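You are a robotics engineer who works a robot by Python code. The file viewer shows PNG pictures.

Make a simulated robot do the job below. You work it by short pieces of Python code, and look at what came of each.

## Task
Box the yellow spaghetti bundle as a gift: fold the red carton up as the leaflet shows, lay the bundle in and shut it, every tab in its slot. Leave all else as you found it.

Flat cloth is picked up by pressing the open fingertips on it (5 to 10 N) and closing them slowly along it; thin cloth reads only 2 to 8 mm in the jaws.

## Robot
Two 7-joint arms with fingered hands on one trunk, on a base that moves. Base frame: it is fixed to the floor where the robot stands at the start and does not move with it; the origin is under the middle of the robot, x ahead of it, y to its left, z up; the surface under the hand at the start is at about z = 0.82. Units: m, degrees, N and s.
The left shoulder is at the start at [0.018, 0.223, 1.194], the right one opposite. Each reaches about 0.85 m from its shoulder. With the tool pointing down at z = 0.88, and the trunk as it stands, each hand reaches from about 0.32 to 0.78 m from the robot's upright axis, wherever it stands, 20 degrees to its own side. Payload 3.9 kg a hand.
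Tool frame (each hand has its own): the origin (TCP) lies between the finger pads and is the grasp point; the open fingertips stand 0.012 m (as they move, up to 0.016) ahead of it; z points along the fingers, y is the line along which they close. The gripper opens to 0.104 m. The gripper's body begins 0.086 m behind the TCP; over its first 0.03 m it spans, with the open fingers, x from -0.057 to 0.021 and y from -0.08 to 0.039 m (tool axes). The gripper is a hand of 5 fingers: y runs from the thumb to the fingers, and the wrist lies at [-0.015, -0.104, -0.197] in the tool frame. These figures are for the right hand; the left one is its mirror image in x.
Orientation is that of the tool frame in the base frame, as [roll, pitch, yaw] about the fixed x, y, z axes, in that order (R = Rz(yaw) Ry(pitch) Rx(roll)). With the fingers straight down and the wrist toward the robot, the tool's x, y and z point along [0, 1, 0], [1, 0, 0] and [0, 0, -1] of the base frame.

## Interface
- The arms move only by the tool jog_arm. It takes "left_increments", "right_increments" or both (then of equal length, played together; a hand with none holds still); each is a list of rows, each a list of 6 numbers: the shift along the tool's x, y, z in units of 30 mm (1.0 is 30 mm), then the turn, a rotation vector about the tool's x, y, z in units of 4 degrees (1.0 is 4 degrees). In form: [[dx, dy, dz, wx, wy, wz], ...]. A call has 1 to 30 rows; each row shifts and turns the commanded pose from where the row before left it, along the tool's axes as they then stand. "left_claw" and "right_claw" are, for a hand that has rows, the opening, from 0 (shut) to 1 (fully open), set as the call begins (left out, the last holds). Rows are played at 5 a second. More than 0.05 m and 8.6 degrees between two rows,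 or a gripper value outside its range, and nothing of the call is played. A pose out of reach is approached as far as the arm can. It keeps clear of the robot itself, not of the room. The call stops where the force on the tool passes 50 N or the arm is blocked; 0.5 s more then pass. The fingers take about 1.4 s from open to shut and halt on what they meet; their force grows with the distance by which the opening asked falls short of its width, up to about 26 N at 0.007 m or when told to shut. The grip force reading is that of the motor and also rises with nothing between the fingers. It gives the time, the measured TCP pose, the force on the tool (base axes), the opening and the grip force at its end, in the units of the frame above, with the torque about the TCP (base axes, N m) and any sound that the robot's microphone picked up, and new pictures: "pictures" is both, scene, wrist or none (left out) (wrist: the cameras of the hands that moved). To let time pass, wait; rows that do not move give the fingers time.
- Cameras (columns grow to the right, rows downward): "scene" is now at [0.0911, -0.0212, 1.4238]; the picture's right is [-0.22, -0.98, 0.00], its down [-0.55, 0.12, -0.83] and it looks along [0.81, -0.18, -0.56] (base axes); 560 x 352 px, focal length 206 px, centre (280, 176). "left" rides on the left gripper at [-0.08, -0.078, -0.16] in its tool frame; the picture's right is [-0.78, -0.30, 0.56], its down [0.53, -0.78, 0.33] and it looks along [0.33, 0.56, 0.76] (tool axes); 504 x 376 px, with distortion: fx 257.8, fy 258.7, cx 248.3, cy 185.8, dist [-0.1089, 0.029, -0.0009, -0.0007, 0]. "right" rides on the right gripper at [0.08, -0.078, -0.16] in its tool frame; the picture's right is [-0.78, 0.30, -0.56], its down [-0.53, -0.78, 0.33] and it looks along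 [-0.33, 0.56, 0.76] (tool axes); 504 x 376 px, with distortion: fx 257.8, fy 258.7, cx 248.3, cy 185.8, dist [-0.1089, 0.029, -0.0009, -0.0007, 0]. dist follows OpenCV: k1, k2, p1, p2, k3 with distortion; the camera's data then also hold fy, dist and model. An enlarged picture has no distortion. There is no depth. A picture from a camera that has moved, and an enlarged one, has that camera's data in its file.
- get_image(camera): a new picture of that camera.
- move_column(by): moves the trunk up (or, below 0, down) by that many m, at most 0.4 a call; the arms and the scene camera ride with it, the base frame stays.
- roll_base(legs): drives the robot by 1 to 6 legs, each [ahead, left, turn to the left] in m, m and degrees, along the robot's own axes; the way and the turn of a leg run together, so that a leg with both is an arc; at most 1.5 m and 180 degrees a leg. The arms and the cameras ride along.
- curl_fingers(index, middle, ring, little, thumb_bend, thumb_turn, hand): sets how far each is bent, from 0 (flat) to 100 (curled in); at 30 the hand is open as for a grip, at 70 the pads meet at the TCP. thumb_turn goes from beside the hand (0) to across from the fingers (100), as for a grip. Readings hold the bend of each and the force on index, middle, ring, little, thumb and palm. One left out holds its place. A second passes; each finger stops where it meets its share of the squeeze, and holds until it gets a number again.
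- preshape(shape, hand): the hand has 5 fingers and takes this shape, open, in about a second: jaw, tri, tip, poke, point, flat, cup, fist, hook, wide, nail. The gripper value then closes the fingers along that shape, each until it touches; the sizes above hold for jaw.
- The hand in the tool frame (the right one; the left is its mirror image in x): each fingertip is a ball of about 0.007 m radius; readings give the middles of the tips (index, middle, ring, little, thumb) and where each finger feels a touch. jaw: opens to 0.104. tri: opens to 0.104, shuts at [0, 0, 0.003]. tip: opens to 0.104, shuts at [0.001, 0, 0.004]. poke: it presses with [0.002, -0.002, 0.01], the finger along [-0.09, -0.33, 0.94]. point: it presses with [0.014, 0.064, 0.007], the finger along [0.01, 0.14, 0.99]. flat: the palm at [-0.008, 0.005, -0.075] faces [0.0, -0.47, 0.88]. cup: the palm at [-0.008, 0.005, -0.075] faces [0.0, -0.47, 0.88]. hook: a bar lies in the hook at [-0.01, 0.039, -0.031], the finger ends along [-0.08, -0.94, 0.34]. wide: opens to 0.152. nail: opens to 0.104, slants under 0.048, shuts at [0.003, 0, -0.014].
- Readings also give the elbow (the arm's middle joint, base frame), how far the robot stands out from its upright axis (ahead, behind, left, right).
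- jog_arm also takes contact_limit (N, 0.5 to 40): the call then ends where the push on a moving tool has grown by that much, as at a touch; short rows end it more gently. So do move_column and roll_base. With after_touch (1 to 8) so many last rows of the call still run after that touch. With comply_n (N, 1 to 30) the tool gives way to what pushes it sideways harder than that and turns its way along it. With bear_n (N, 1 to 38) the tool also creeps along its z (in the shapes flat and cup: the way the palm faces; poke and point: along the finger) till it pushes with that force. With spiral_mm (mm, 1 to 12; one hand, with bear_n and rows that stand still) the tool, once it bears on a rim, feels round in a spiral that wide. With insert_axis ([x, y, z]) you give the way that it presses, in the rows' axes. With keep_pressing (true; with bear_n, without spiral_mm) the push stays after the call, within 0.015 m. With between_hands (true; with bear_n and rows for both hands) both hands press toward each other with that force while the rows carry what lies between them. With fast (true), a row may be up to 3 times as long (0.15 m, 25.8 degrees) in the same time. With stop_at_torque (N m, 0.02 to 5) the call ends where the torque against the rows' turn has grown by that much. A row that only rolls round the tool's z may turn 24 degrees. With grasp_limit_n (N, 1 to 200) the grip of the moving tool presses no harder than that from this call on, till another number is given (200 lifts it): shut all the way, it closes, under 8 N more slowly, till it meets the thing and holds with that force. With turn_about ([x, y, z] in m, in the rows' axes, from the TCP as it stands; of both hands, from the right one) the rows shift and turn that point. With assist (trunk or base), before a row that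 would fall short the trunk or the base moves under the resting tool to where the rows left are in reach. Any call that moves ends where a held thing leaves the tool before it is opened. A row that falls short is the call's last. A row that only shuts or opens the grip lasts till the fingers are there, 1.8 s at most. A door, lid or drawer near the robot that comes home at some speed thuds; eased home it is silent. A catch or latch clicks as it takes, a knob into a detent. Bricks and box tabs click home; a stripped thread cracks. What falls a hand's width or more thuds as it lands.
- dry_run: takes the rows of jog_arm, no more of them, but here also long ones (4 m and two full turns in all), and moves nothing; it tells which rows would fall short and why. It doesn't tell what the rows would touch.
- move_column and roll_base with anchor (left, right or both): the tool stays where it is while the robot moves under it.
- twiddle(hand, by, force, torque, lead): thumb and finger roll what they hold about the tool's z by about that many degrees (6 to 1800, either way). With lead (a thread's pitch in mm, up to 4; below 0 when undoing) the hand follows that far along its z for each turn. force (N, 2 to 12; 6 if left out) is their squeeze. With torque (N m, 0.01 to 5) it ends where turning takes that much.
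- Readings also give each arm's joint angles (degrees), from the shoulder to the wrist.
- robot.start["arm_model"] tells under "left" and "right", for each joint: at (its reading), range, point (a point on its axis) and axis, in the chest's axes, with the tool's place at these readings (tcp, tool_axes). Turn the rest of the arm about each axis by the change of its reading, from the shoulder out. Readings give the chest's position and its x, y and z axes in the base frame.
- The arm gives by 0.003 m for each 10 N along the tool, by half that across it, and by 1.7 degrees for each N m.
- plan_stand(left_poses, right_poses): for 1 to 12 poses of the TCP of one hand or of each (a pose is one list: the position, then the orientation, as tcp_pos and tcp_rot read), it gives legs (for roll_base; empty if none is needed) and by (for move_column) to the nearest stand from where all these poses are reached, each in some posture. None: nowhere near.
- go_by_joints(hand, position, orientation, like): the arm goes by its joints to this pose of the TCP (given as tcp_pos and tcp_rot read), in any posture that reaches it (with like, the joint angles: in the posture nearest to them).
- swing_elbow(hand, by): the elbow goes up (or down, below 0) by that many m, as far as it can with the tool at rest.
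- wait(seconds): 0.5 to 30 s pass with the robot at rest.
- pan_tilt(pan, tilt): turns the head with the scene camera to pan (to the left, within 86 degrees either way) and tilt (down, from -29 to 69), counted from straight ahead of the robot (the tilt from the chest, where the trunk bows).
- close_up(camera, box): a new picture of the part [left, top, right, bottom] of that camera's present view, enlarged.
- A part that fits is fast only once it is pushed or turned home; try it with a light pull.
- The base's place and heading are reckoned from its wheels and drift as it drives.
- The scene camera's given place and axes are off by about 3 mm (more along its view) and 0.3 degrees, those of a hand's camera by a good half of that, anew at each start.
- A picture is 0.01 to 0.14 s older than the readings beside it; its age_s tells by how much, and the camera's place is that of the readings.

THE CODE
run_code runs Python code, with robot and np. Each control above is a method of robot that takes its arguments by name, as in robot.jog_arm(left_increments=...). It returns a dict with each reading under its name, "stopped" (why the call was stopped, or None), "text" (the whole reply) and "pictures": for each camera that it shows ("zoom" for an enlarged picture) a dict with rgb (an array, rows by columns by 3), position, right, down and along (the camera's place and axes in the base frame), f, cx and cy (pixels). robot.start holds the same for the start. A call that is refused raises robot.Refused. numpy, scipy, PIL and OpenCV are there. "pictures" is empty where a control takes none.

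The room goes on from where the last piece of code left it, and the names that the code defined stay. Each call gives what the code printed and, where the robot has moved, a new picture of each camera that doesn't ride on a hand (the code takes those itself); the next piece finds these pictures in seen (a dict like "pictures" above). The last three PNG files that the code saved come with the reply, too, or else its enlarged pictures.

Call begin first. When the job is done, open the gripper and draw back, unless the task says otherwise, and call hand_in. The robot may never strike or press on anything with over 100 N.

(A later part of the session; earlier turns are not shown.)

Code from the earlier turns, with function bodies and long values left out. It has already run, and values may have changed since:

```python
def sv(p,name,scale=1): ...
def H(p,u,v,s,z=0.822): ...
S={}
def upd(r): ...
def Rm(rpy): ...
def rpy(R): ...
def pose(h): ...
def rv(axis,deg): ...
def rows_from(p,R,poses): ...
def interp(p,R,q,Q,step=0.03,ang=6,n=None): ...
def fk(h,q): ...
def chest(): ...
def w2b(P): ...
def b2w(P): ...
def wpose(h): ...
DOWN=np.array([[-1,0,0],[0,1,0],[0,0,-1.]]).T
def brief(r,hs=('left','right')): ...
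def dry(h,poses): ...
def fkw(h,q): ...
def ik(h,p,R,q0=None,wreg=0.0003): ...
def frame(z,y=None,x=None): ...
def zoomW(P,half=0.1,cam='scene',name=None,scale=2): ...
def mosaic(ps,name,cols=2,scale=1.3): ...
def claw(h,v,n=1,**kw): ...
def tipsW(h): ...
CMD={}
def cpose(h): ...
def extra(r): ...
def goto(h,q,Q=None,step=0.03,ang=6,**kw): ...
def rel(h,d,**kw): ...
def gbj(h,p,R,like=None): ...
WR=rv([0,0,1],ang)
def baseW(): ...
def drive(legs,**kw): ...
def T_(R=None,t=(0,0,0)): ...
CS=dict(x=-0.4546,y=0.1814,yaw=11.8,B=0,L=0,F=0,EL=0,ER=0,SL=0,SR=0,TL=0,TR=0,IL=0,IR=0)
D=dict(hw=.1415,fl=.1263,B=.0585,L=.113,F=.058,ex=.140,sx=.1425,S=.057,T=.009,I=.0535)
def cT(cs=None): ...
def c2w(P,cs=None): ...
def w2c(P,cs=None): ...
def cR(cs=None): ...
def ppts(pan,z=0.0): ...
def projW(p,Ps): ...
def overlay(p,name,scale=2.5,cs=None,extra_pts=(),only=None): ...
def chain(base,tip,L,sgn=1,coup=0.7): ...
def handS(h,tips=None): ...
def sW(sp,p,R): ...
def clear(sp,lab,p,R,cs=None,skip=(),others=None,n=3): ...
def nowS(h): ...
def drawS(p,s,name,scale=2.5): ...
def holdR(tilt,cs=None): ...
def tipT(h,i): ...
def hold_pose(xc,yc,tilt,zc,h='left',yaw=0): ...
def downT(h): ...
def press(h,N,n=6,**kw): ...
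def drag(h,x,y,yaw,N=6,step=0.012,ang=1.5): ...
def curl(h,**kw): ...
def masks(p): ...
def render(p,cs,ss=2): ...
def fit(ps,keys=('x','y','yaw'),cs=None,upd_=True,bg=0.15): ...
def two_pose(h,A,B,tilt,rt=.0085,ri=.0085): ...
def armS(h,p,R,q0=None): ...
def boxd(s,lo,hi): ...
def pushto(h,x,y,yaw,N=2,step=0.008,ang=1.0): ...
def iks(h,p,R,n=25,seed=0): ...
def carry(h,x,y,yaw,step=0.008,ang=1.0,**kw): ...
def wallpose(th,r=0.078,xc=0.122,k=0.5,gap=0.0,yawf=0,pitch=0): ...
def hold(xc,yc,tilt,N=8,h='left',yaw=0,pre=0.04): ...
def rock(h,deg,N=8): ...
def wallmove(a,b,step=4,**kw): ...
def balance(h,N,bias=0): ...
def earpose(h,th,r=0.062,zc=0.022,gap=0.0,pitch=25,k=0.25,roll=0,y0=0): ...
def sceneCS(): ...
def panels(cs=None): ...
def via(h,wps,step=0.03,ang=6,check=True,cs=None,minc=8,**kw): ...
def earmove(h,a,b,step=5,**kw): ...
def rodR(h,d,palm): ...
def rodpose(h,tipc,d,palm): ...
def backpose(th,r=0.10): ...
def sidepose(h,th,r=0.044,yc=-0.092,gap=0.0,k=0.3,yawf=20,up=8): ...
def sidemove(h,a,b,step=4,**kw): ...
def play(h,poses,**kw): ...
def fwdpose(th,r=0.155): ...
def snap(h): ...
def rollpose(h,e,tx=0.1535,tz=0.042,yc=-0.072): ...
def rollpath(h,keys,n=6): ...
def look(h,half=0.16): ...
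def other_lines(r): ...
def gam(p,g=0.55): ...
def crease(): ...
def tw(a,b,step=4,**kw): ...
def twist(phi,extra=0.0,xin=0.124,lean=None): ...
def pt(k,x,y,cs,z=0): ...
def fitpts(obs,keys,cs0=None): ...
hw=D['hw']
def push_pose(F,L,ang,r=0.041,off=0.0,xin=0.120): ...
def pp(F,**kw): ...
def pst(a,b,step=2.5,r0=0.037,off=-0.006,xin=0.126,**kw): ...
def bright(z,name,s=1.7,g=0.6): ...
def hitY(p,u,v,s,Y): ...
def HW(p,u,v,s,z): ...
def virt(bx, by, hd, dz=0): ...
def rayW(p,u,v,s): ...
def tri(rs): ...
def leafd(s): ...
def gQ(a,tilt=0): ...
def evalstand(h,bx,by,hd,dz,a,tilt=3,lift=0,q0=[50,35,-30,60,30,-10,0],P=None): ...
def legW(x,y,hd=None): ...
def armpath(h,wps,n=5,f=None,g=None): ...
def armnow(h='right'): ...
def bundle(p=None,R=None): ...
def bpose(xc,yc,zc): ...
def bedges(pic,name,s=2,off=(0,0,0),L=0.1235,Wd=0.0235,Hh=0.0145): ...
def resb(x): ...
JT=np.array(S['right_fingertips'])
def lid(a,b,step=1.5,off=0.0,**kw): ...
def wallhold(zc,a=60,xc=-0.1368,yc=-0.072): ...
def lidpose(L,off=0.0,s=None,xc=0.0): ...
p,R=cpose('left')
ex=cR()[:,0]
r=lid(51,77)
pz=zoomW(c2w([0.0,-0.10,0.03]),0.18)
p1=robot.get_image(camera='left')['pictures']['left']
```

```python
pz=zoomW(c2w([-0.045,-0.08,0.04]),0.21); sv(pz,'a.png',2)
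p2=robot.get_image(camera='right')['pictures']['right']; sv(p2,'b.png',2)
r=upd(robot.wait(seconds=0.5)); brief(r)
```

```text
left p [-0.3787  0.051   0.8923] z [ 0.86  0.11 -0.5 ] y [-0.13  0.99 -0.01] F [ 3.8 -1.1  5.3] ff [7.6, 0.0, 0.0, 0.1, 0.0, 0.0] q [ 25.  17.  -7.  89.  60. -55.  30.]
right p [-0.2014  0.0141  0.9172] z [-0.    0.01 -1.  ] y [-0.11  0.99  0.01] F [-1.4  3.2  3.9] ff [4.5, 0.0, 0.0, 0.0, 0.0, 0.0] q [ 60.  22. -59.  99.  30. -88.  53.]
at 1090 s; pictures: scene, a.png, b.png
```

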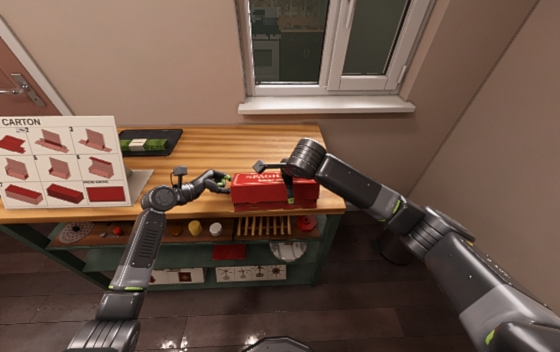

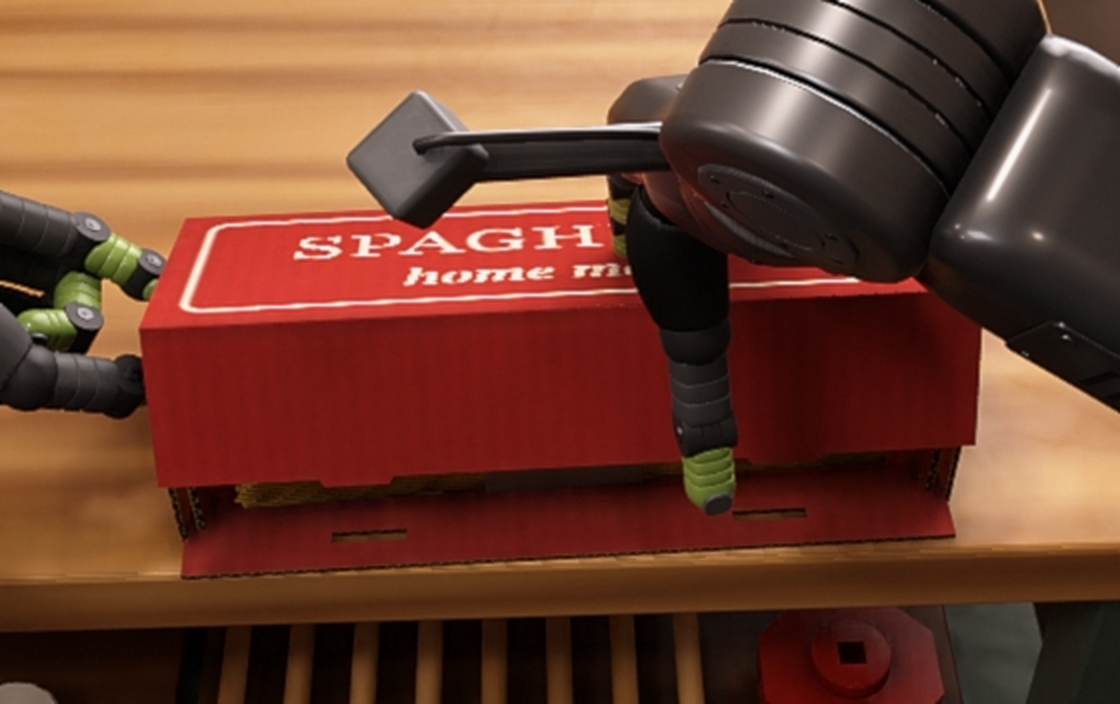

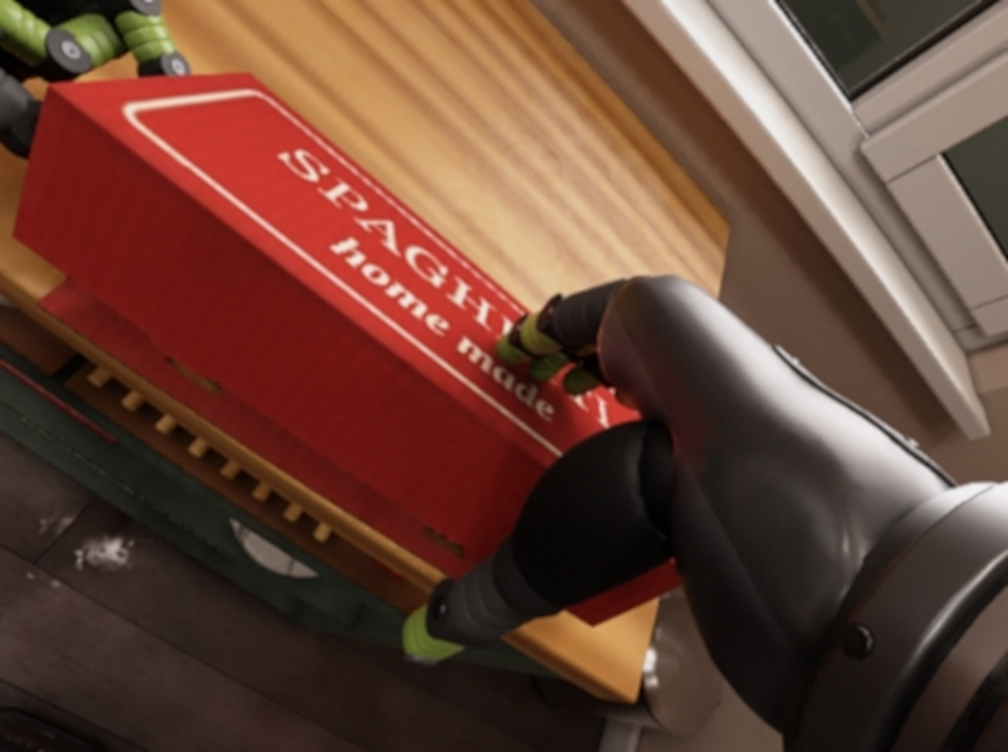

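```python
obs=[(pz,2,True,'floor',-hw,-D['fl'],182,577),(pz,2,True,'floor',hw,-D['fl'],955,537),(pz,2,True,'floor',0.0745,-0.1125,770,513),(pz,2,True,'floor',-0.0745,-0.1125,369,536),
(pz,2,True,'F',-hw,D['F'],159,487),(pz,2,True,'F',hw,D['F'],975,444),(pz,2,True,'F',-hw,0,140,331),(pz,2,True,'L',-hw,0,186,219),
(p2,2,False,'floor',-hw,-D['fl'],38,299),(p2,2,False,'F',-hw,D['F'],14,236),(p2,2,False,'F',-hw,0,51,86),(p2,2,False,'L',-hw,0,249,75),(p2,2,False,'F',hw,D['F'],591,623),(p2,2,False,'floor',0.0745,-0.1125,445,543)]
c1=fitpts(obs,['x','y','yaw','L','F'],dict(CS,L=68,x=-0.245,y=0.13,yaw=3)); CS.update(c1)
print(np.round([w2c(t) for t in tipsW('left')[[0,4]]],4), np.round([w2c(t) for t in tipsW('right')[[0,1,2,4]]],4))
print(clear(*handS('left'),*wpose('left'),n=6)); print(clear(*handS('right'),*wpose('right'),n=3))
print(S.get('left_touch'),S.get('right_touch'))
```

```text
{'x': -0.2405, 'y': 0.1261, 'yaw': 1.4182, 'L': 66.8192, 'F': 89.7621} res mm [ 0.5  0.6 -0.1 -0.7 -0.   0.9  0.2  0.7 -0.1 -0.6  0.  -1.   0.1 -1.   0.9 -2.1 -0.3  2.7 -0.7  0.4  0.5  1.4  0.5 -0.2 -1.4  0.1 -3.  -1.9]
[[-0.1381 -0.0497  0.07  ]
 [-0.1352 -0.0928  0.0703]] [[ 0.0265 -0.0605  0.0935]
 [ 0.0428 -0.054   0.0936]
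 [ 0.0589 -0.0507  0.0977]
 [ 0.0416 -0.1715  0.0942]]
[(-0.1, 'F', 'thumb2'), (0.3, 'TL', 'thumb3'), (1.1, 'L', 'index3'), (3.3, 'IL', 'thumb3'), (4.1, 'SL', 'index3'), (4.7, 'EL', 'index3')]
[(-6.7, 'L', 'index3'), (26.4, 'F', 'index2'), (56.2, 'B', 'ring3')]
[[0.005, 0.0233, 0.01], None, None, None, None] [[0.0061, 0.0516, 0.009], None, None, None, None]
at 1090 s; pictures: none, as the robot has not moved
```

```python
def arc(h,dL,n=8,ds=0.0,**kw):
    p,R=cpose(h); t=p+R@tipT(h,0); c=w2c(t); hg=np.array([c[0],0.001,0.0615]); out=[]
    for k in range(1,n+1):
        v=c-hg; v=rv([1,0,0],dL*k/n)@v*(1+ds*k/n/np.linalg.norm(v)); out.append((c2w(hg+v)-R@tipT(h,0),R))
    r=play(h,out,**kw); extra(r); return r
CMD.clear()
r=arc('right',-8,6); print(S['left_finger forces'])
r=arc('right',-8,6); print(S['left_finger forces'])
CMD.pop('left',None); p,R=cpose('left')
r=goto('left',p+[0,0,0.0055],R,step=0.0015)
r=upd(robot.wait(seconds=0.5)); brief(r); print(np.round([w2c(t) for t in tipsW('left')[[0,4]]],4))
p1=robot.get_image(camera='left')['pictures']['left']; overlay(p1,'b.png',2,dict(CS,L=52))
```

```text
right p [-0.1983  0.0175  0.9227] z [-0. -0. -1.] y [-0.11  0.99  0.  ] F [0.2 1.  1.9] ff [1.9, 0.1, 0.0, 0.1, 0.0, 0.0] q [ 61.  22. -58.  98.  32. -88.  52.]
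[7.1, 0.0, 0.0, 0.0, 0.1, 0.1]
right p [-0.201   0.0251  0.9311] z [-0. -0. -1.] y [-0.11  0.99  0.  ] F [0.1 1.1 2.7] ff [2.2, 0.1, 0.1, 0.1, 0.0, 0.0] q [ 62.  21. -58.  96.  32. -89.  51.]
[7.1, 0.1, 0.0, 0.1, 0.0, 0.1]
left p [-0.38    0.0523  0.8943] z [ 0.86  0.11 -0.5 ] y [-0.13  0.99 -0.02] F [0.1 0.5 0.7] ff [0.0, 0.0, 0.0, 0.1, 0.1, 0.0] q [ 25.  18.  -7.  90.  59. -56.  31.]
left p [-0.3797  0.0521  0.8946] z [ 0.86  0.11 -0.5 ] y [-0.13  0.99 -0.02] F [ 0.1  0.6 -1. ] ff [0.2, 0.1, 0.1, 0.0, 0.0, 0.0] q [ 25.  18.  -7.  90.  59. -56.  31.]
right p [-0.2012  0.0252  0.9304] z [-0. -0. -1.] y [-0.11  0.99 -0.  ] F [-0.5  0.1  0.1] ff [1.3, 0.0, 0.1, 0.1, 0.1, 0.0] q [ 62.  21. -58.  97.  32. -89.  51.]
[[-0.1397 -0.05    0.072 ]
 [-0.1361 -0.0917  0.0727]]
at 1096 s; pictures: scene, b.png
```

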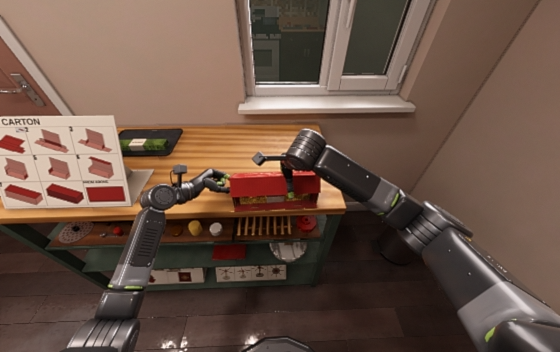

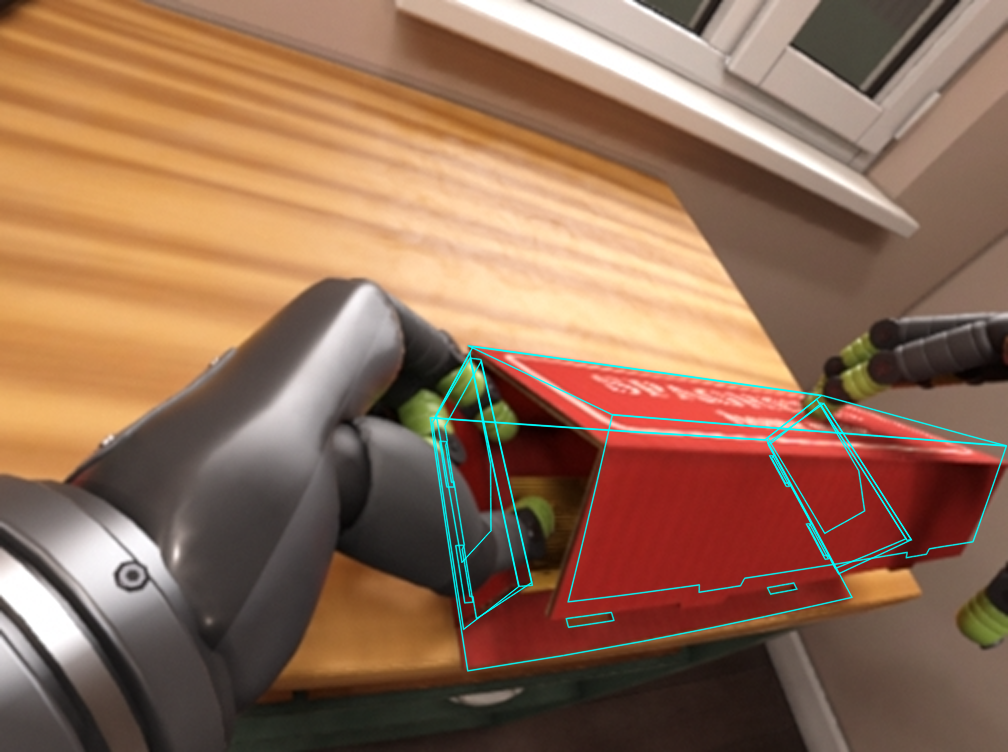

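```python
CMD.pop('left',None); p,R=cpose('left'); ex=cR()[:,0]
r=goto('left',p+[0,0,0.002]-ex*0.008,R,step=0.002)
if max(S['left_finger forces'])<0.6:
    r=goto('left',p+[0,0,0.003]-ex*0.05,R,step=0.008); extra(r)
CMD.pop('right',None)
r=arc('right',-10,6)
r=rel('right',[0,0.004,0.02],step=0.005)
pz=zoomW(c2w([0.0,-0.07,0.05]),0.21); sv(pz,'a.png',2)
p1=robot.get_image(camera='left')['pictures']['left']; sv(p1,'b.png',2)
```

```text
left p [-0.3889  0.0525  0.8968] z [ 0.86  0.11 -0.5 ] y [-0.13  0.99 -0.02] F [-0.6 -1.3 -0.3] ff [0.0, 0.0, 0.0, 0.0, 0.0, 0.0] q [ 25.  18.  -7.  90.  60. -56.  31.]
left p [-0.4295  0.0502  0.8971] z [ 0.86  0.11 -0.5 ] y [-0.13  0.99 -0.02] F [0.3 0.7 0.5] ff [0.0, 0.0, 0.0, 0.2, 0.1, 0.1] q [ 25.  22.  -4.  88.  66. -58.  26.]
right p [-0.2011  0.0335  0.9395] z [-0. -0. -1.] y [-0.11  0.99 -0.  ] F [0.3 0.  0. ] ff [0.0, 0.0, 0.0, 0.1, 0.0, 0.1] q [ 63.  20. -57.  95.  33. -89.  50.]
right p [-0.2001  0.0367  0.9599] z [-0. -0. -1.] y [-0.11  0.99 -0.  ] F [-0.4 -1.  -0.6] ff [0.0, 0.0, 0.0, 0.0, 0.0, 0.0] q [ 65.  20. -56.  94.  34. -91.  49.]
at 1103 s; pictures: scene, a.png, b.png
```

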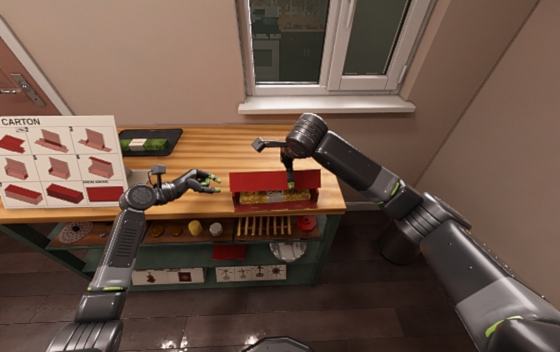

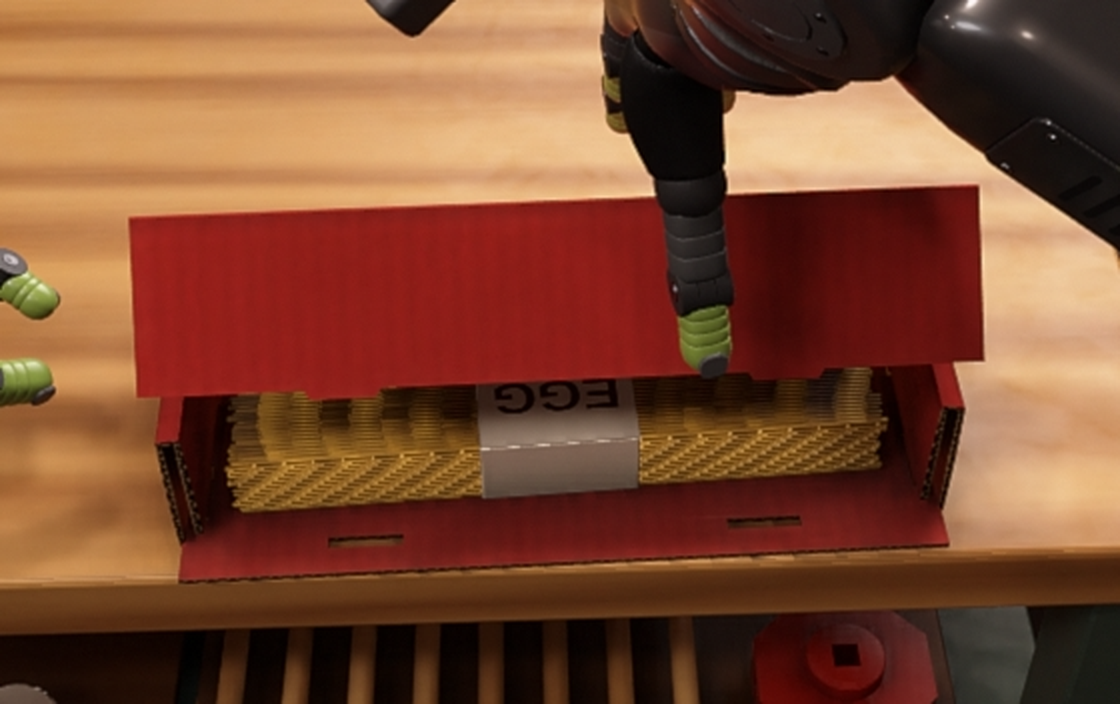

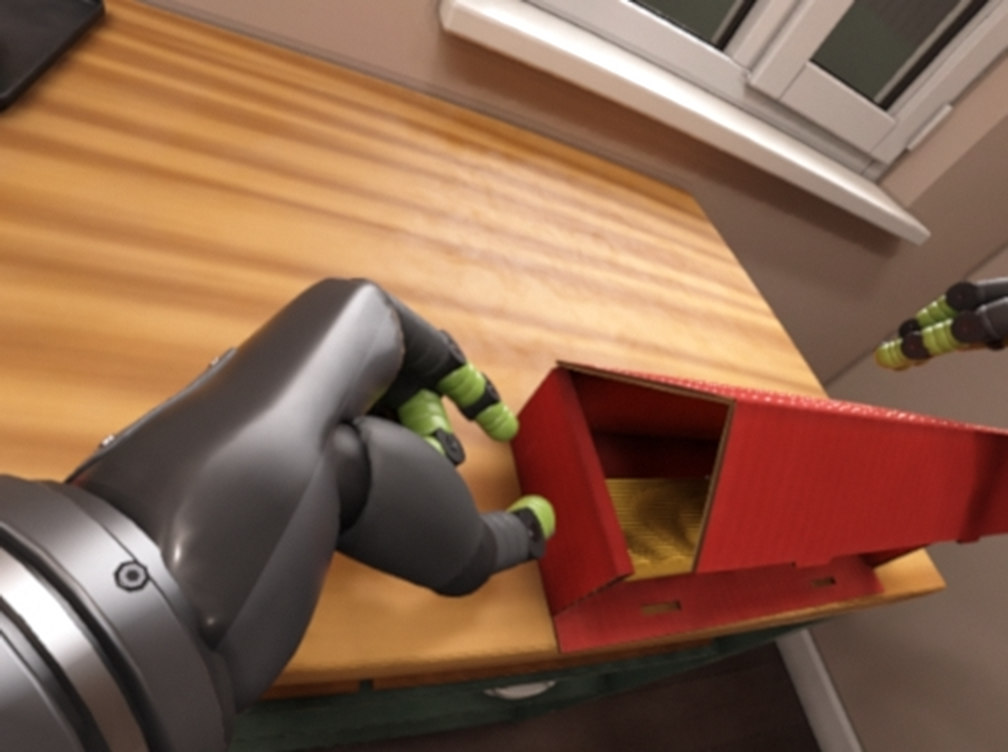

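```python
obs=[(pz,2,True,'floor',-hw,-D['fl'],179,581),(pz,2,True,'floor',hw,-D['fl'],949,545),(pz,2,True,'floor',0.0745,-0.1125,765,522),(pz,2,True,'floor',-0.0745,-0.1125,366,541),
(pz,2,True,'F',-hw,D['F'],138,396),(pz,2,True,'F',hw,D['F'],984,360),(pz,2,True,'F',-hw,0,129,219),(pz,2,True,'F',hw,0,979,186),
(p1,2,False,'floor',-hw,-D['fl'],561,651),(p1,2,False,'floor',hw,-D['fl'],879,590),(p1,2,False,'F',-hw,D['F'],696,571),(p1,2,False,'F',-hw,0,733,401),(p1,2,False,'L',-hw,0,558,362),(p1,2,False,'floor',-0.0745,-0.1125,661,608)]
c1=fitpts(obs,['x','y','yaw','L','F'],dict(CS,L=44)); CS.update(c1)
r=claw('right',0.9,2); r=claw('right',1.0,3); JT=np.array(S['right_fingertips']); print(JT[:3])
def lidpose(L,off=0.0,s=None,xc=0.008):
    cs=dict(CS,L=L); s=np.interp(L,[44,92],[0.104,0.090]) if s is None else s
    Q=cR()@DOWN
    T,_=panels(cs)['L']; n=-T[:3,2]
    P=pt('L',xc,s,cs)-Q@JT[1]
    d=min((P+Q@JT[i]-T[:3,3])@n for i in range(3))
    return P+n*(0.0015+0.0072+off-d),Q,cs
P,Q,_=lidpose(CS['L'],0.008); p,R=cpose('right')
via('right',[(p+[0,0,0.015],R),(P+[0,0,0.012],Q),(P,Q)],step=0.015,ang=4,minc=3)
r=lid(CS['L'],62); r=upd(robot.wait(seconds=0.5)); brief(r,('right',))
pz=zoomW(c2w([0.0,-0.07,0.05]),0.21); overlay(pz,'a.png',2,dict(sceneCS(),L=62))
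```

```text
{'x': -0.2399, 'y': 0.1259, 'yaw': 0.9545, 'L': 47.83, 'F': 90.0194} res mm [ 1.  -0.2 -0.2 -0.9 -0.  -0.1  0.3 -0.   0.3 -0.3 -0.4 -0.9  0.7  0.4 -0.9  0.   0.1  1.   2.   1.5  0.2  0.2  0.2  0.8 -1.2 -2.5 -0.9  0.3]
[[ 0.0057  0.0565  0.0038]
 [-0.011   0.0591  0.0042]
 [-0.0279  0.0602  0.0004]]
min clear (8.0, 'L', 'index3') at 6 / 7
right p [-0.2399  0.0065  0.972 ] z [ 0.   -0.01 -1.  ] y [-0.02  1.   -0.01] F [ 0.2 -0.3 -0.2] ff [0.0, 0.0, 0.1, 0.1, 0.0, 0.0] q [ 66.  14. -58.  97.  31. -99.  59.]
right p [-0.2401 -0.0129  0.9446] z [ 0. -0. -1.] y [-0.02  1.   -0.  ] F [-1.3  0.5  2.6] ff [0.3, 1.4, 0.0, 0.0, 0.0, 0.0] q [ 62.  15. -60. 101.  28. -99.  62.]
   tips [[-0.0095, -0.0794, 0.1218], [0.0081, -0.0796, 0.12], [0.025, -0.0784, 0.1238]]
right p [-0.24   -0.0129  0.9443] z [ 0. -0. -1.] y [-0.02  1.   -0.  ] F [-0.6  0.7  2.3] ff [0.0, 1.6, 0.1, 0.0, 0.0, 0.0] q [ 62.  15. -60. 101.  28. -99.  62.]
at 1110 s; pictures: scene, a.png
```

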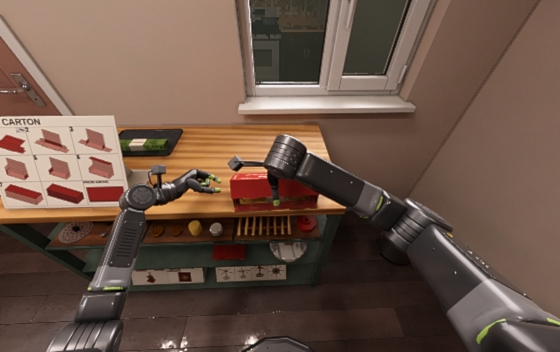

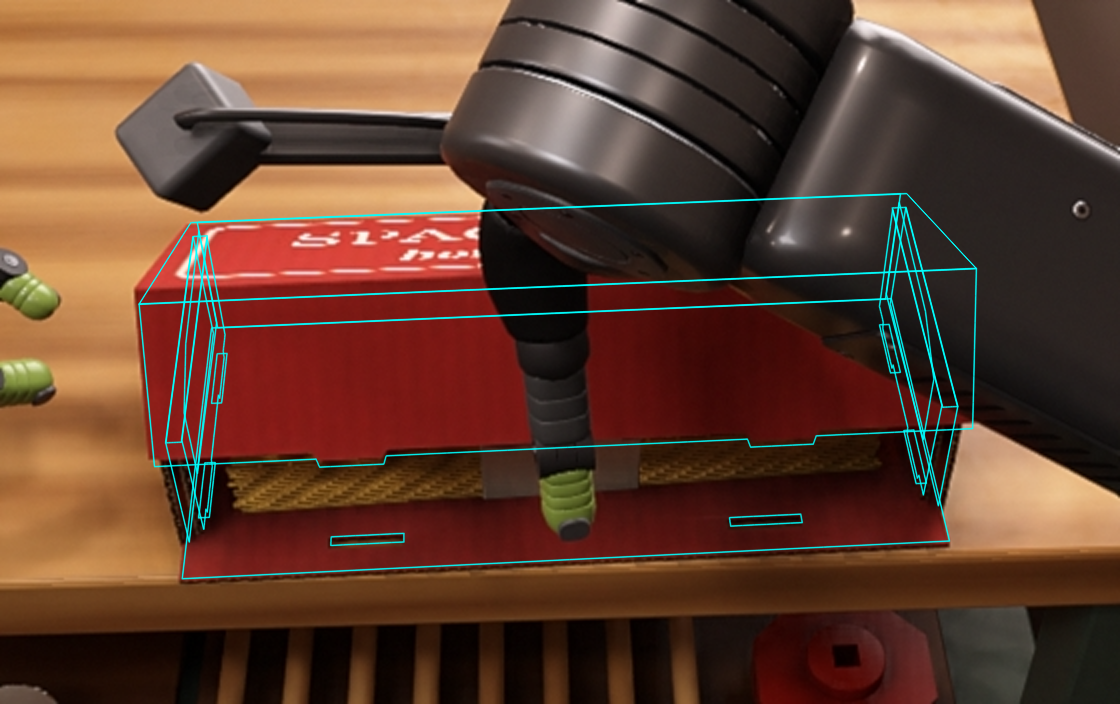

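```python
r=lid(62,73); r=upd(robot.wait(seconds=0.5)); brief(r,('right',))
if (WR.T@np.array(S['right_force']))[1]<2.0:
    r=lid(73,84); r=upd(robot.wait(seconds=0.5)); brief(r,('right',))
pz=zoomW(c2w([0.0,-0.11,0.02]),0.17); sv(pz,'a.png',2)
z1=zoomW(c2w([-0.11,-0.11,0.02]),0.06,cam='left'); bright(z1,'b.png',2,0.7)
z2=zoomW(c2w([-0.075,-0.112,0.005]),0.06,cam='right'); bright(z2,'c.png',2,0.7)
```

```text
right p [-0.2397 -0.0199  0.9276] z [ 0.  0. -1.] y [-0.01  1.    0.  ] F [ 0.8 -0.8  3.4] ff [0.1, 2.8, 0.1, 0.0, 0.0, 0.0] q [ 60.  16. -61. 102.  26. -98.  63.]
   tips [[-0.0085, -0.0863, 0.1049], [0.0091, -0.0867, 0.1031], [0.026, -0.0857, 0.1069]]
right p [-0.2397 -0.02    0.9275] z [ 0.  0. -1.] y [-0.01  1.    0.  ] F [-0.6 -0.4  3.2] ff [0.1, 2.8, 0.0, 0.0, 0.0, 0.1] q [ 60.  16. -61. 102.  26. -98.  63.]
right p [-0.239  -0.0243  0.9085] z [ 0.  0. -1.] y [-0.01  1.    0.  ] F [ 1.  -0.4  2.2] ff [0.1, 3.2, 0.0, 0.0, 0.0, 0.1] q [ 58.  16. -62. 103.  24. -96.  64.]
   tips [[-0.0078, -0.0907, 0.0859], [0.0098, -0.0911, 0.0841], [0.0267, -0.0901, 0.088]]
right p [-0.239  -0.0243  0.9083] z [ 0.  0. -1.] y [-0.01  1.    0.  ] F [-0.9 -0.3  3.2] ff [0.0, 3.1, 0.1, 0.0, 0.0, 0.0] q [ 58.  16. -62. 103.  24. -96.  64.]
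at 1115 s; pictures: scene, a.png, b.png, c.png
```

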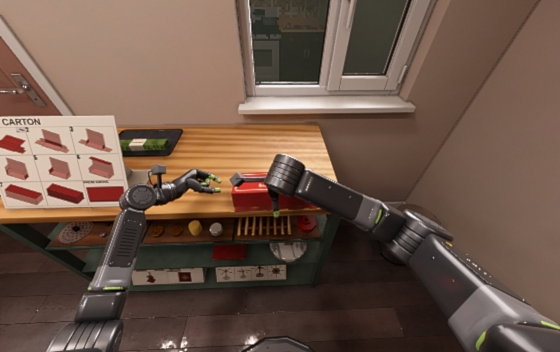

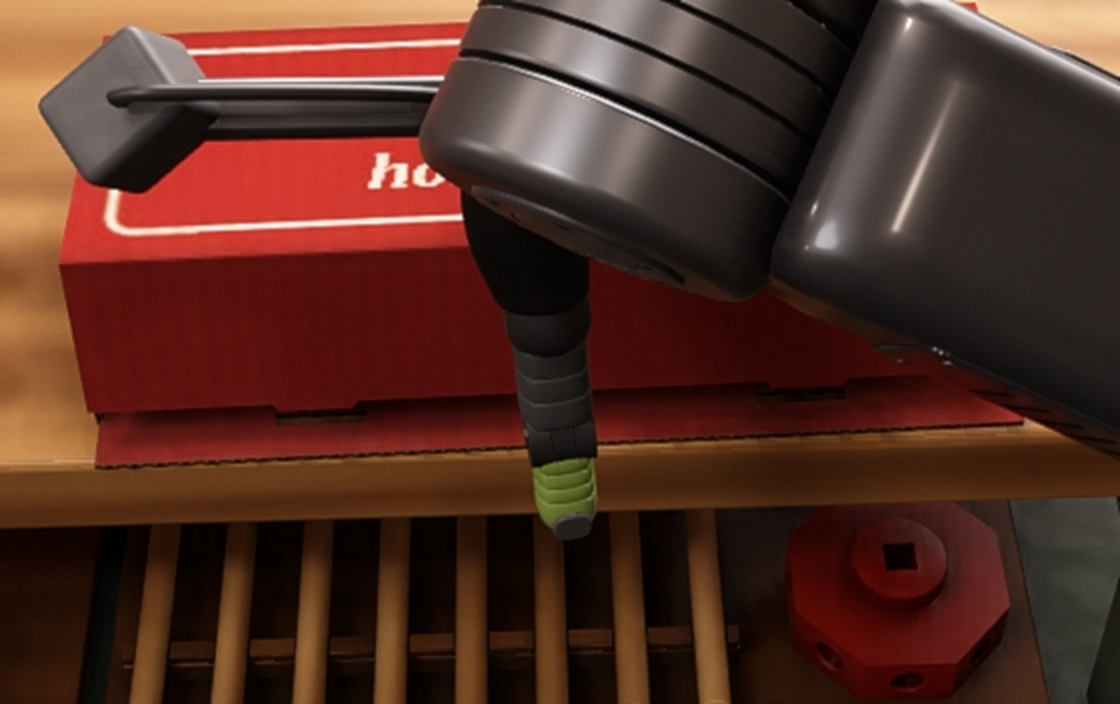

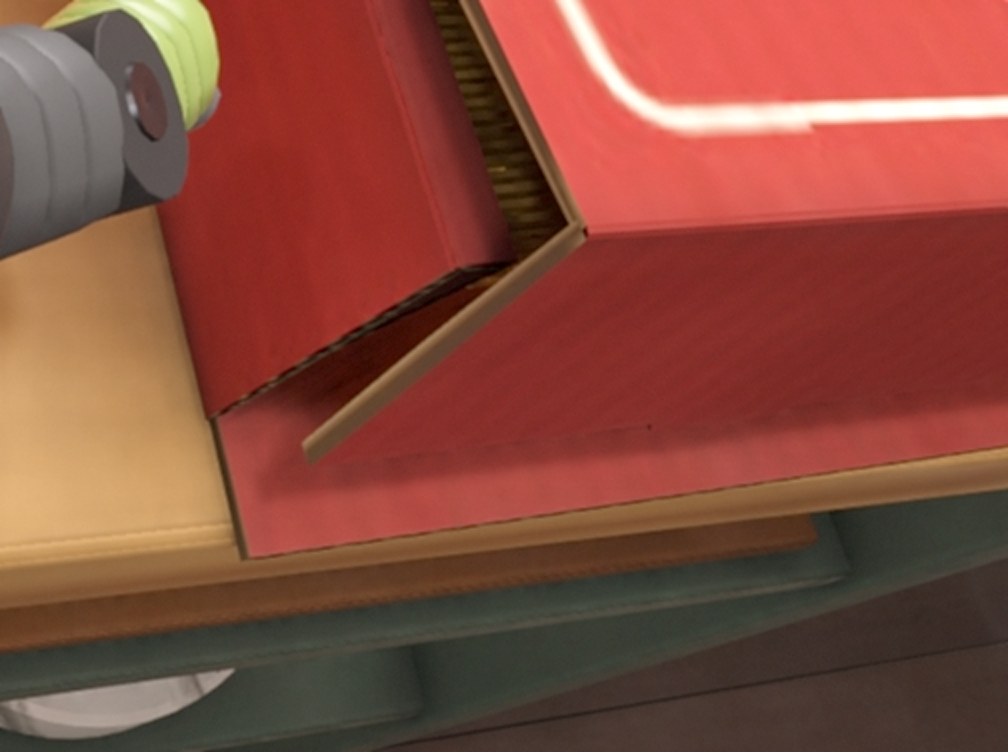

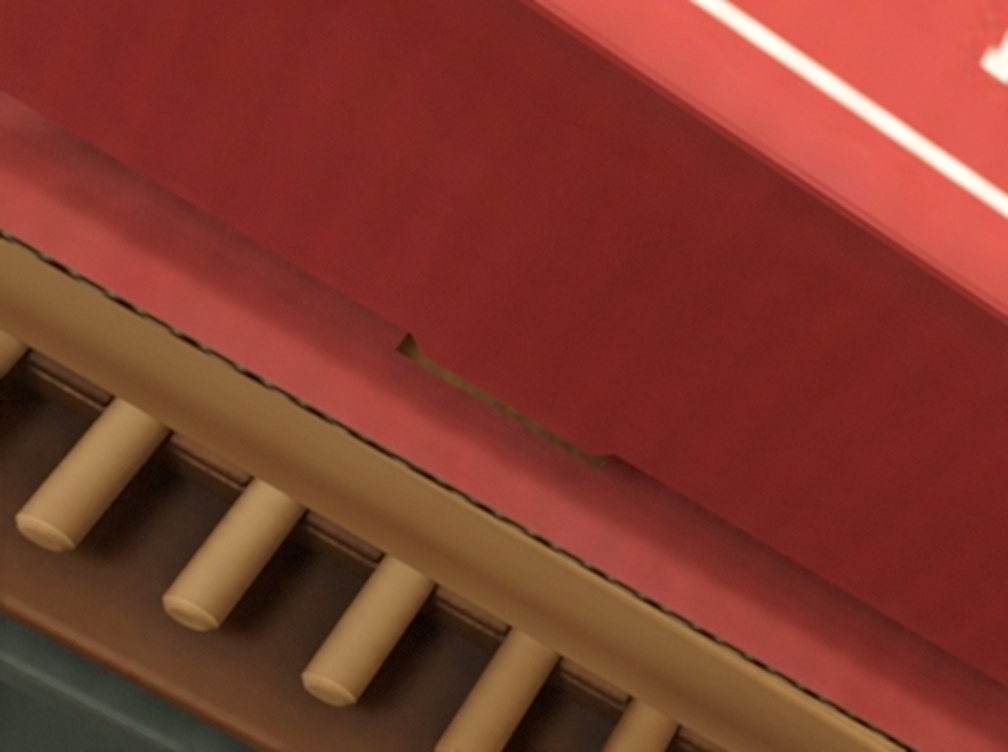

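```python
p,R=cpose('right')
r=goto('right',p+[0,0,-0.017],R,step=0.001,contact_limit=4); extra(r)
r=upd(robot.wait(seconds=0.5)); brief(r,('right',)); extra(r); print(np.round([w2c(t) for t in tipsW('right')[:3]],4))
pz=zoomW(c2w([0.0,-0.11,0.02]),0.17); sv(pz,'a.png',2)
z1=zoomW(c2w([-0.11,-0.11,0.02]),0.06,cam='left'); bright(z1,'b.png',2,0.7)
z2=zoomW(c2w([-0.075,-0.112,0.005]),0.06,cam='right'); bright(z2,'c.png',2,0.7)
```

```text
right p [-0.2392 -0.0217  0.896 ] z [ 0.    0.01 -1.  ] y [-0.01  1.    0.01] F [ 0.1 -0.2  2.5] ff [0.1, 2.9, 0.1, 0.0, 0.1, 0.1] q [ 58.  17. -64. 102.  24. -95.  65.]
STOPPED stopped in row 18 (right hand): the force on the tool changed by as much as was asked; the commanded pose now lies on the row's line, as far along as the tool got
heard click, click
  !! heard: click, click
  !! heard: click, click
right p [-0.239  -0.0233  0.8953] z [ 0.    0.01 -1.  ] y [-0.01  1.    0.01] F [ 0.7 -1.2  1.5] ff [0.0, 1.7, 0.0, 0.1, 0.0, 0.0] q [ 58.  17. -64. 102.  24. -95.  64.]
[[-0.0077 -0.0898  0.0729]
 [ 0.0097 -0.0895  0.072 ]
 [ 0.0268 -0.0892  0.075 ]]
at 1120 s; pictures: scene, a.png, b.png, c.png
```

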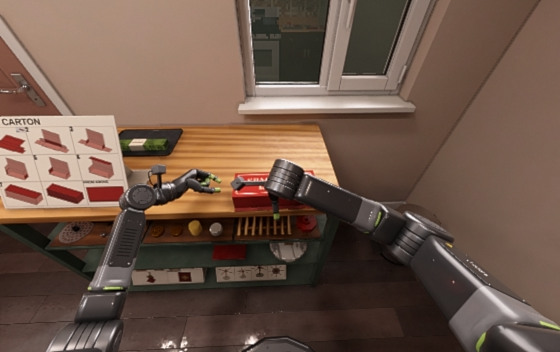

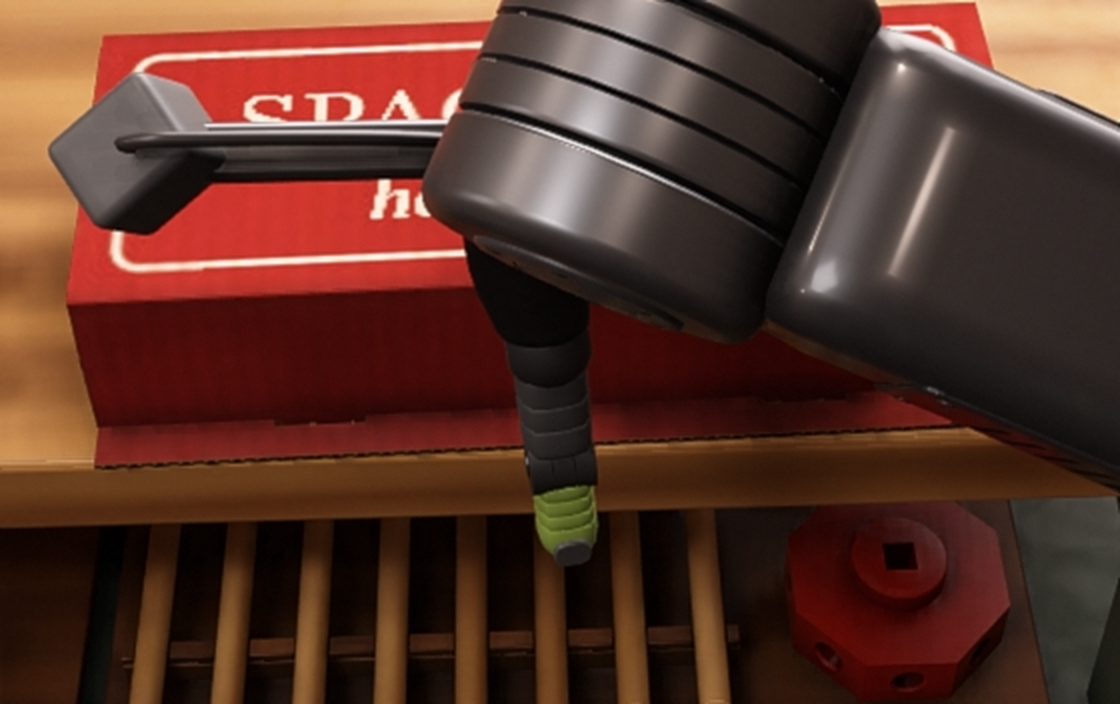

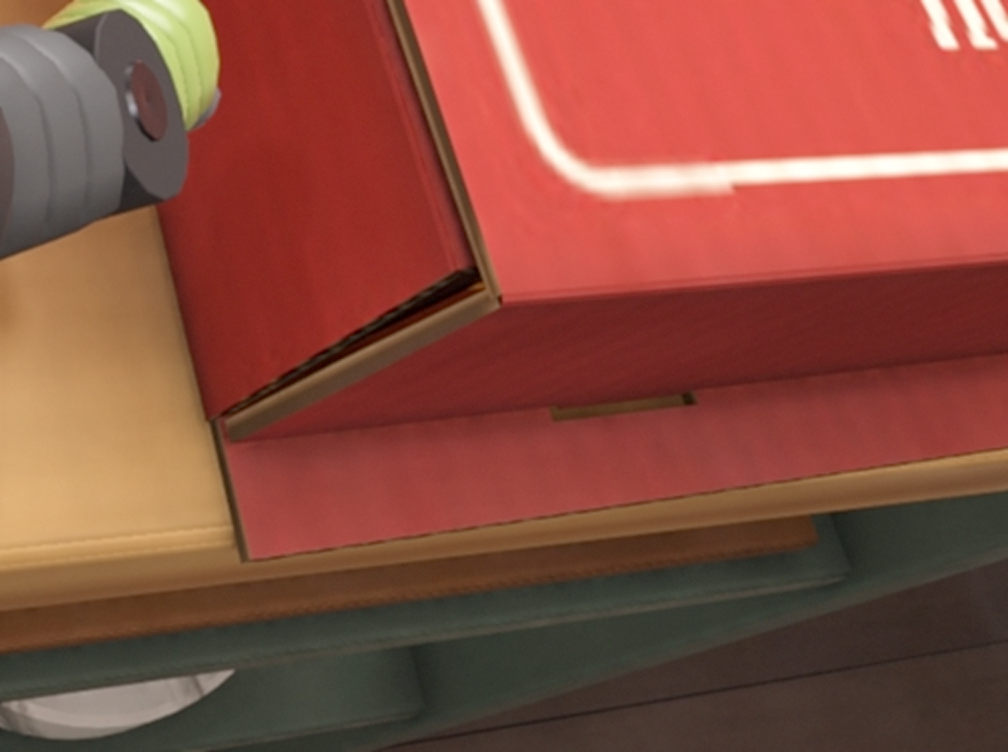

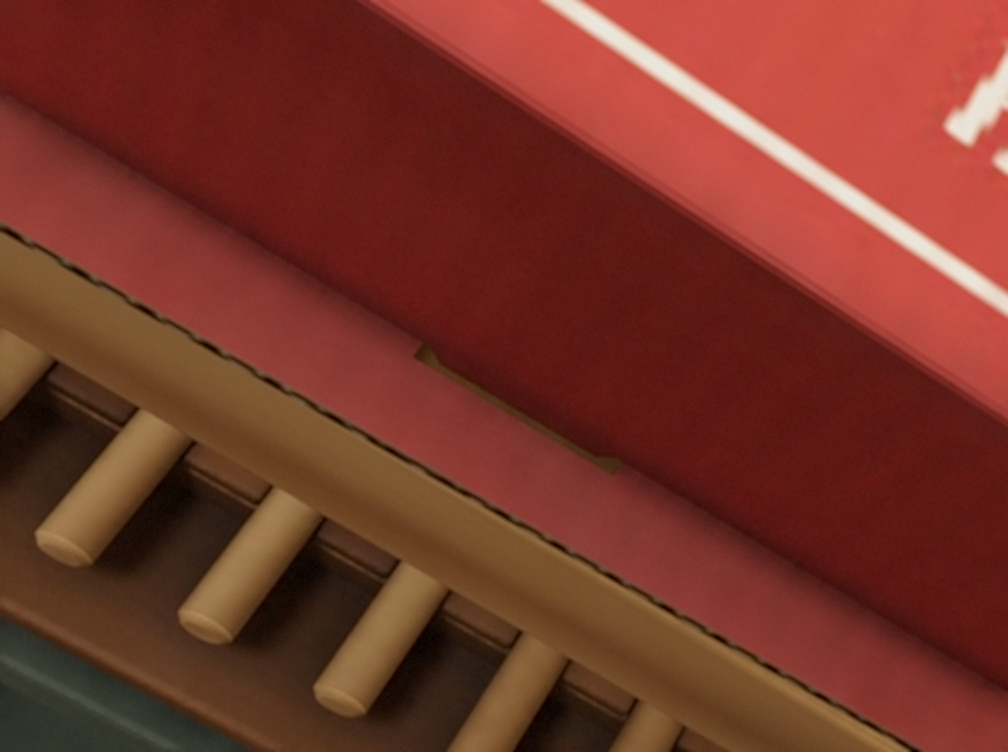

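```python
CMD.pop('right',None)
r=press('right',8); print(np.round([w2c(t) for t in tipsW('right')[:3]],4))
p,R=cpose('right')
r=goto('right',p+[0,0,0.008],R,step=0.001); extra(r)
r=goto('right',p+[0,0,0.04],R,step=0.006); extra(r)
r=upd(robot.wait(seconds=3)); extra(r)
pz=zoomW(c2w([0.0,-0.09,0.03]),0.19); sv(pz,'a.png',2)
z1=zoomW(c2w([-0.11,-0.11,0.02]),0.06,cam='left'); bright(z1,'b.png',2,0.7)
```

```text
right p [-0.239  -0.0227  0.8951] z [ 0.    0.02 -1.  ] y [-0.01  1.    0.02] F [ 1.  -0.5  7.5] ff [0.0, 8.6, 0.0, 0.1, 0.0, 0.0] q [ 58.  17. -64. 102.  23. -94.  64.]
[[-0.008  -0.0891  0.0734]
 [ 0.0092 -0.0889  0.0719]
 [ 0.0265 -0.0884  0.0755]]
right p [-0.2385 -0.0227  0.8977] z [-0. -0. -1.] y [-0.02  1.   -0.  ] F [ 0.1  0.9 -1. ] ff [0.0, 0.0, 0.0, 0.1, 0.2, 0.0] q [ 58.  17. -63. 102.  24. -95.  64.]
right p [-0.2411 -0.0225  0.9359] z [-0.    0.01 -1.  ] y [-0.01  1.    0.01] F [-0.4 -0.1  0.3] ff [0.0, 0.0, 0.0, 0.1, 0.0, 0.0] q [ 61.  16. -61. 104.  26. -99.  63.]
at 1128 s; pictures: scene, a.png, b.png
```

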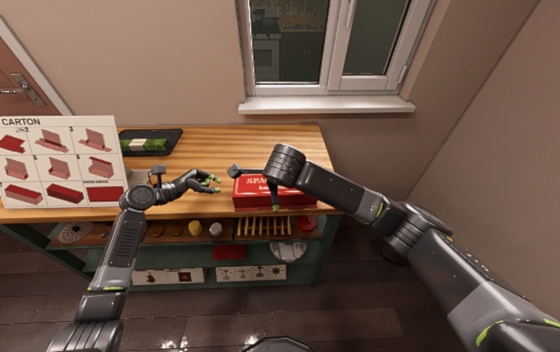

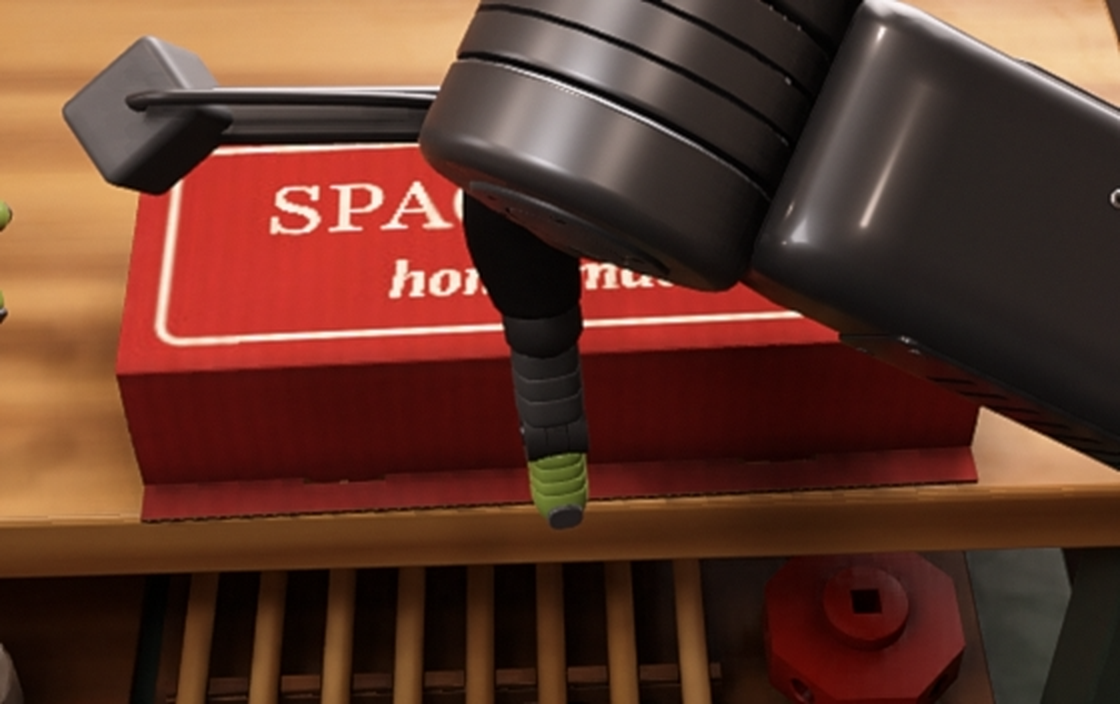

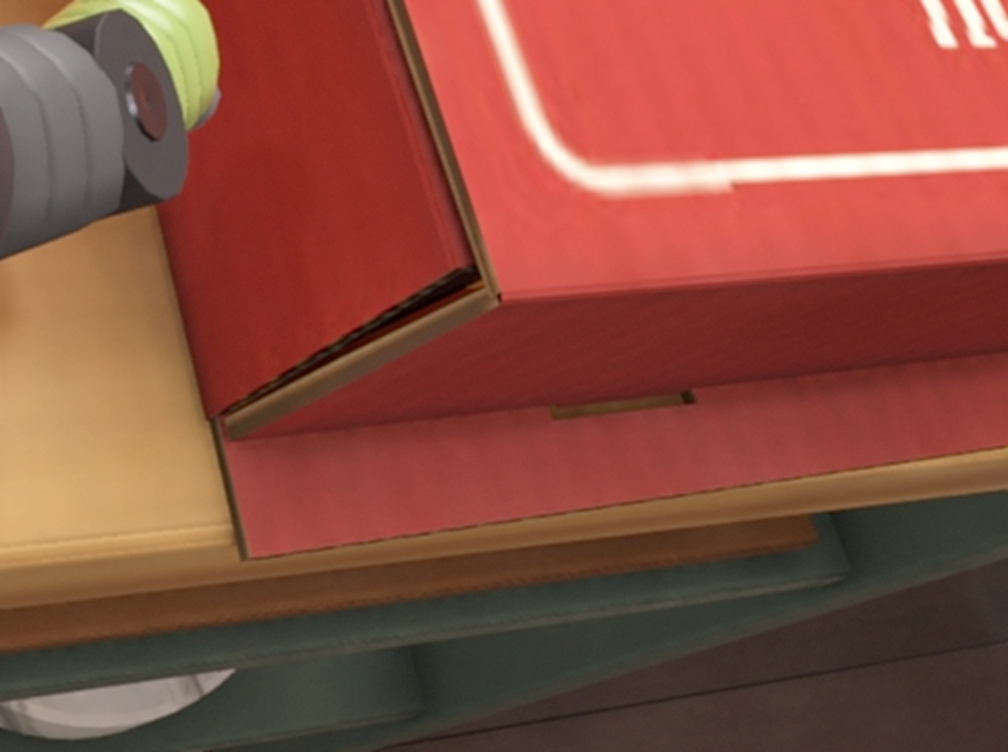

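```python
CS.update(L=91,F=90)
Q=cR()@rv([1,0,0],8)@DOWN; JT=np.array(S['right_fingertips'])
def pushp(yc,zc): return c2w([0.0,yc,zc])-Q@JT[1],Q
via('right',[pushp(-0.135,0.10),pushp(-0.135,0.032)],step=0.015,ang=4,minc=5)
print(clear(*handS('right'),*pushp(-0.1215,0.032),n=4))
r=goto('right',*pushp(-0.085,0.032),step=0.004,contact_limit=6); extra(r)
pz=zoomW(c2w([0.0,-0.05,0.03]),0.21); sv(pz,'a.png',2)
p1=robot.get_image(camera='left')['pictures']['left']; sv(p1,'b.png',2)
```

```text
min clear (10.6, 'F', 'middle2') at 8 / 9
right p [-0.2504 -0.0681  0.8501] z [-0.    0.14 -0.99] y [-0.01  0.99  0.14] F [-0.8  0.6 -0.2] ff [0.0, 0.0, 0.0, 0.1, 0.1, 0.0] q [ 50.  18. -72. 111.   8. -93.  73.]
[(-2.9, 'F', 'middle2'), (3.0, 'L', 'middle2'), (21.8, 'floor', 'middle3'), (24.8, 'table', 'middle3')]
right p [-0.2491 -0.0182  0.8491] z [-0.    0.14 -0.99] y [-0.01  0.99  0.14] F [-0.7 -1.8  0.7] ff [0.0, 1.4, 0.1, 0.1, 0.0, 0.0] q [ 53.  17. -70. 101.  11. -87.  70.]
at 1134 s; pictures: scene, a.png, b.png
```

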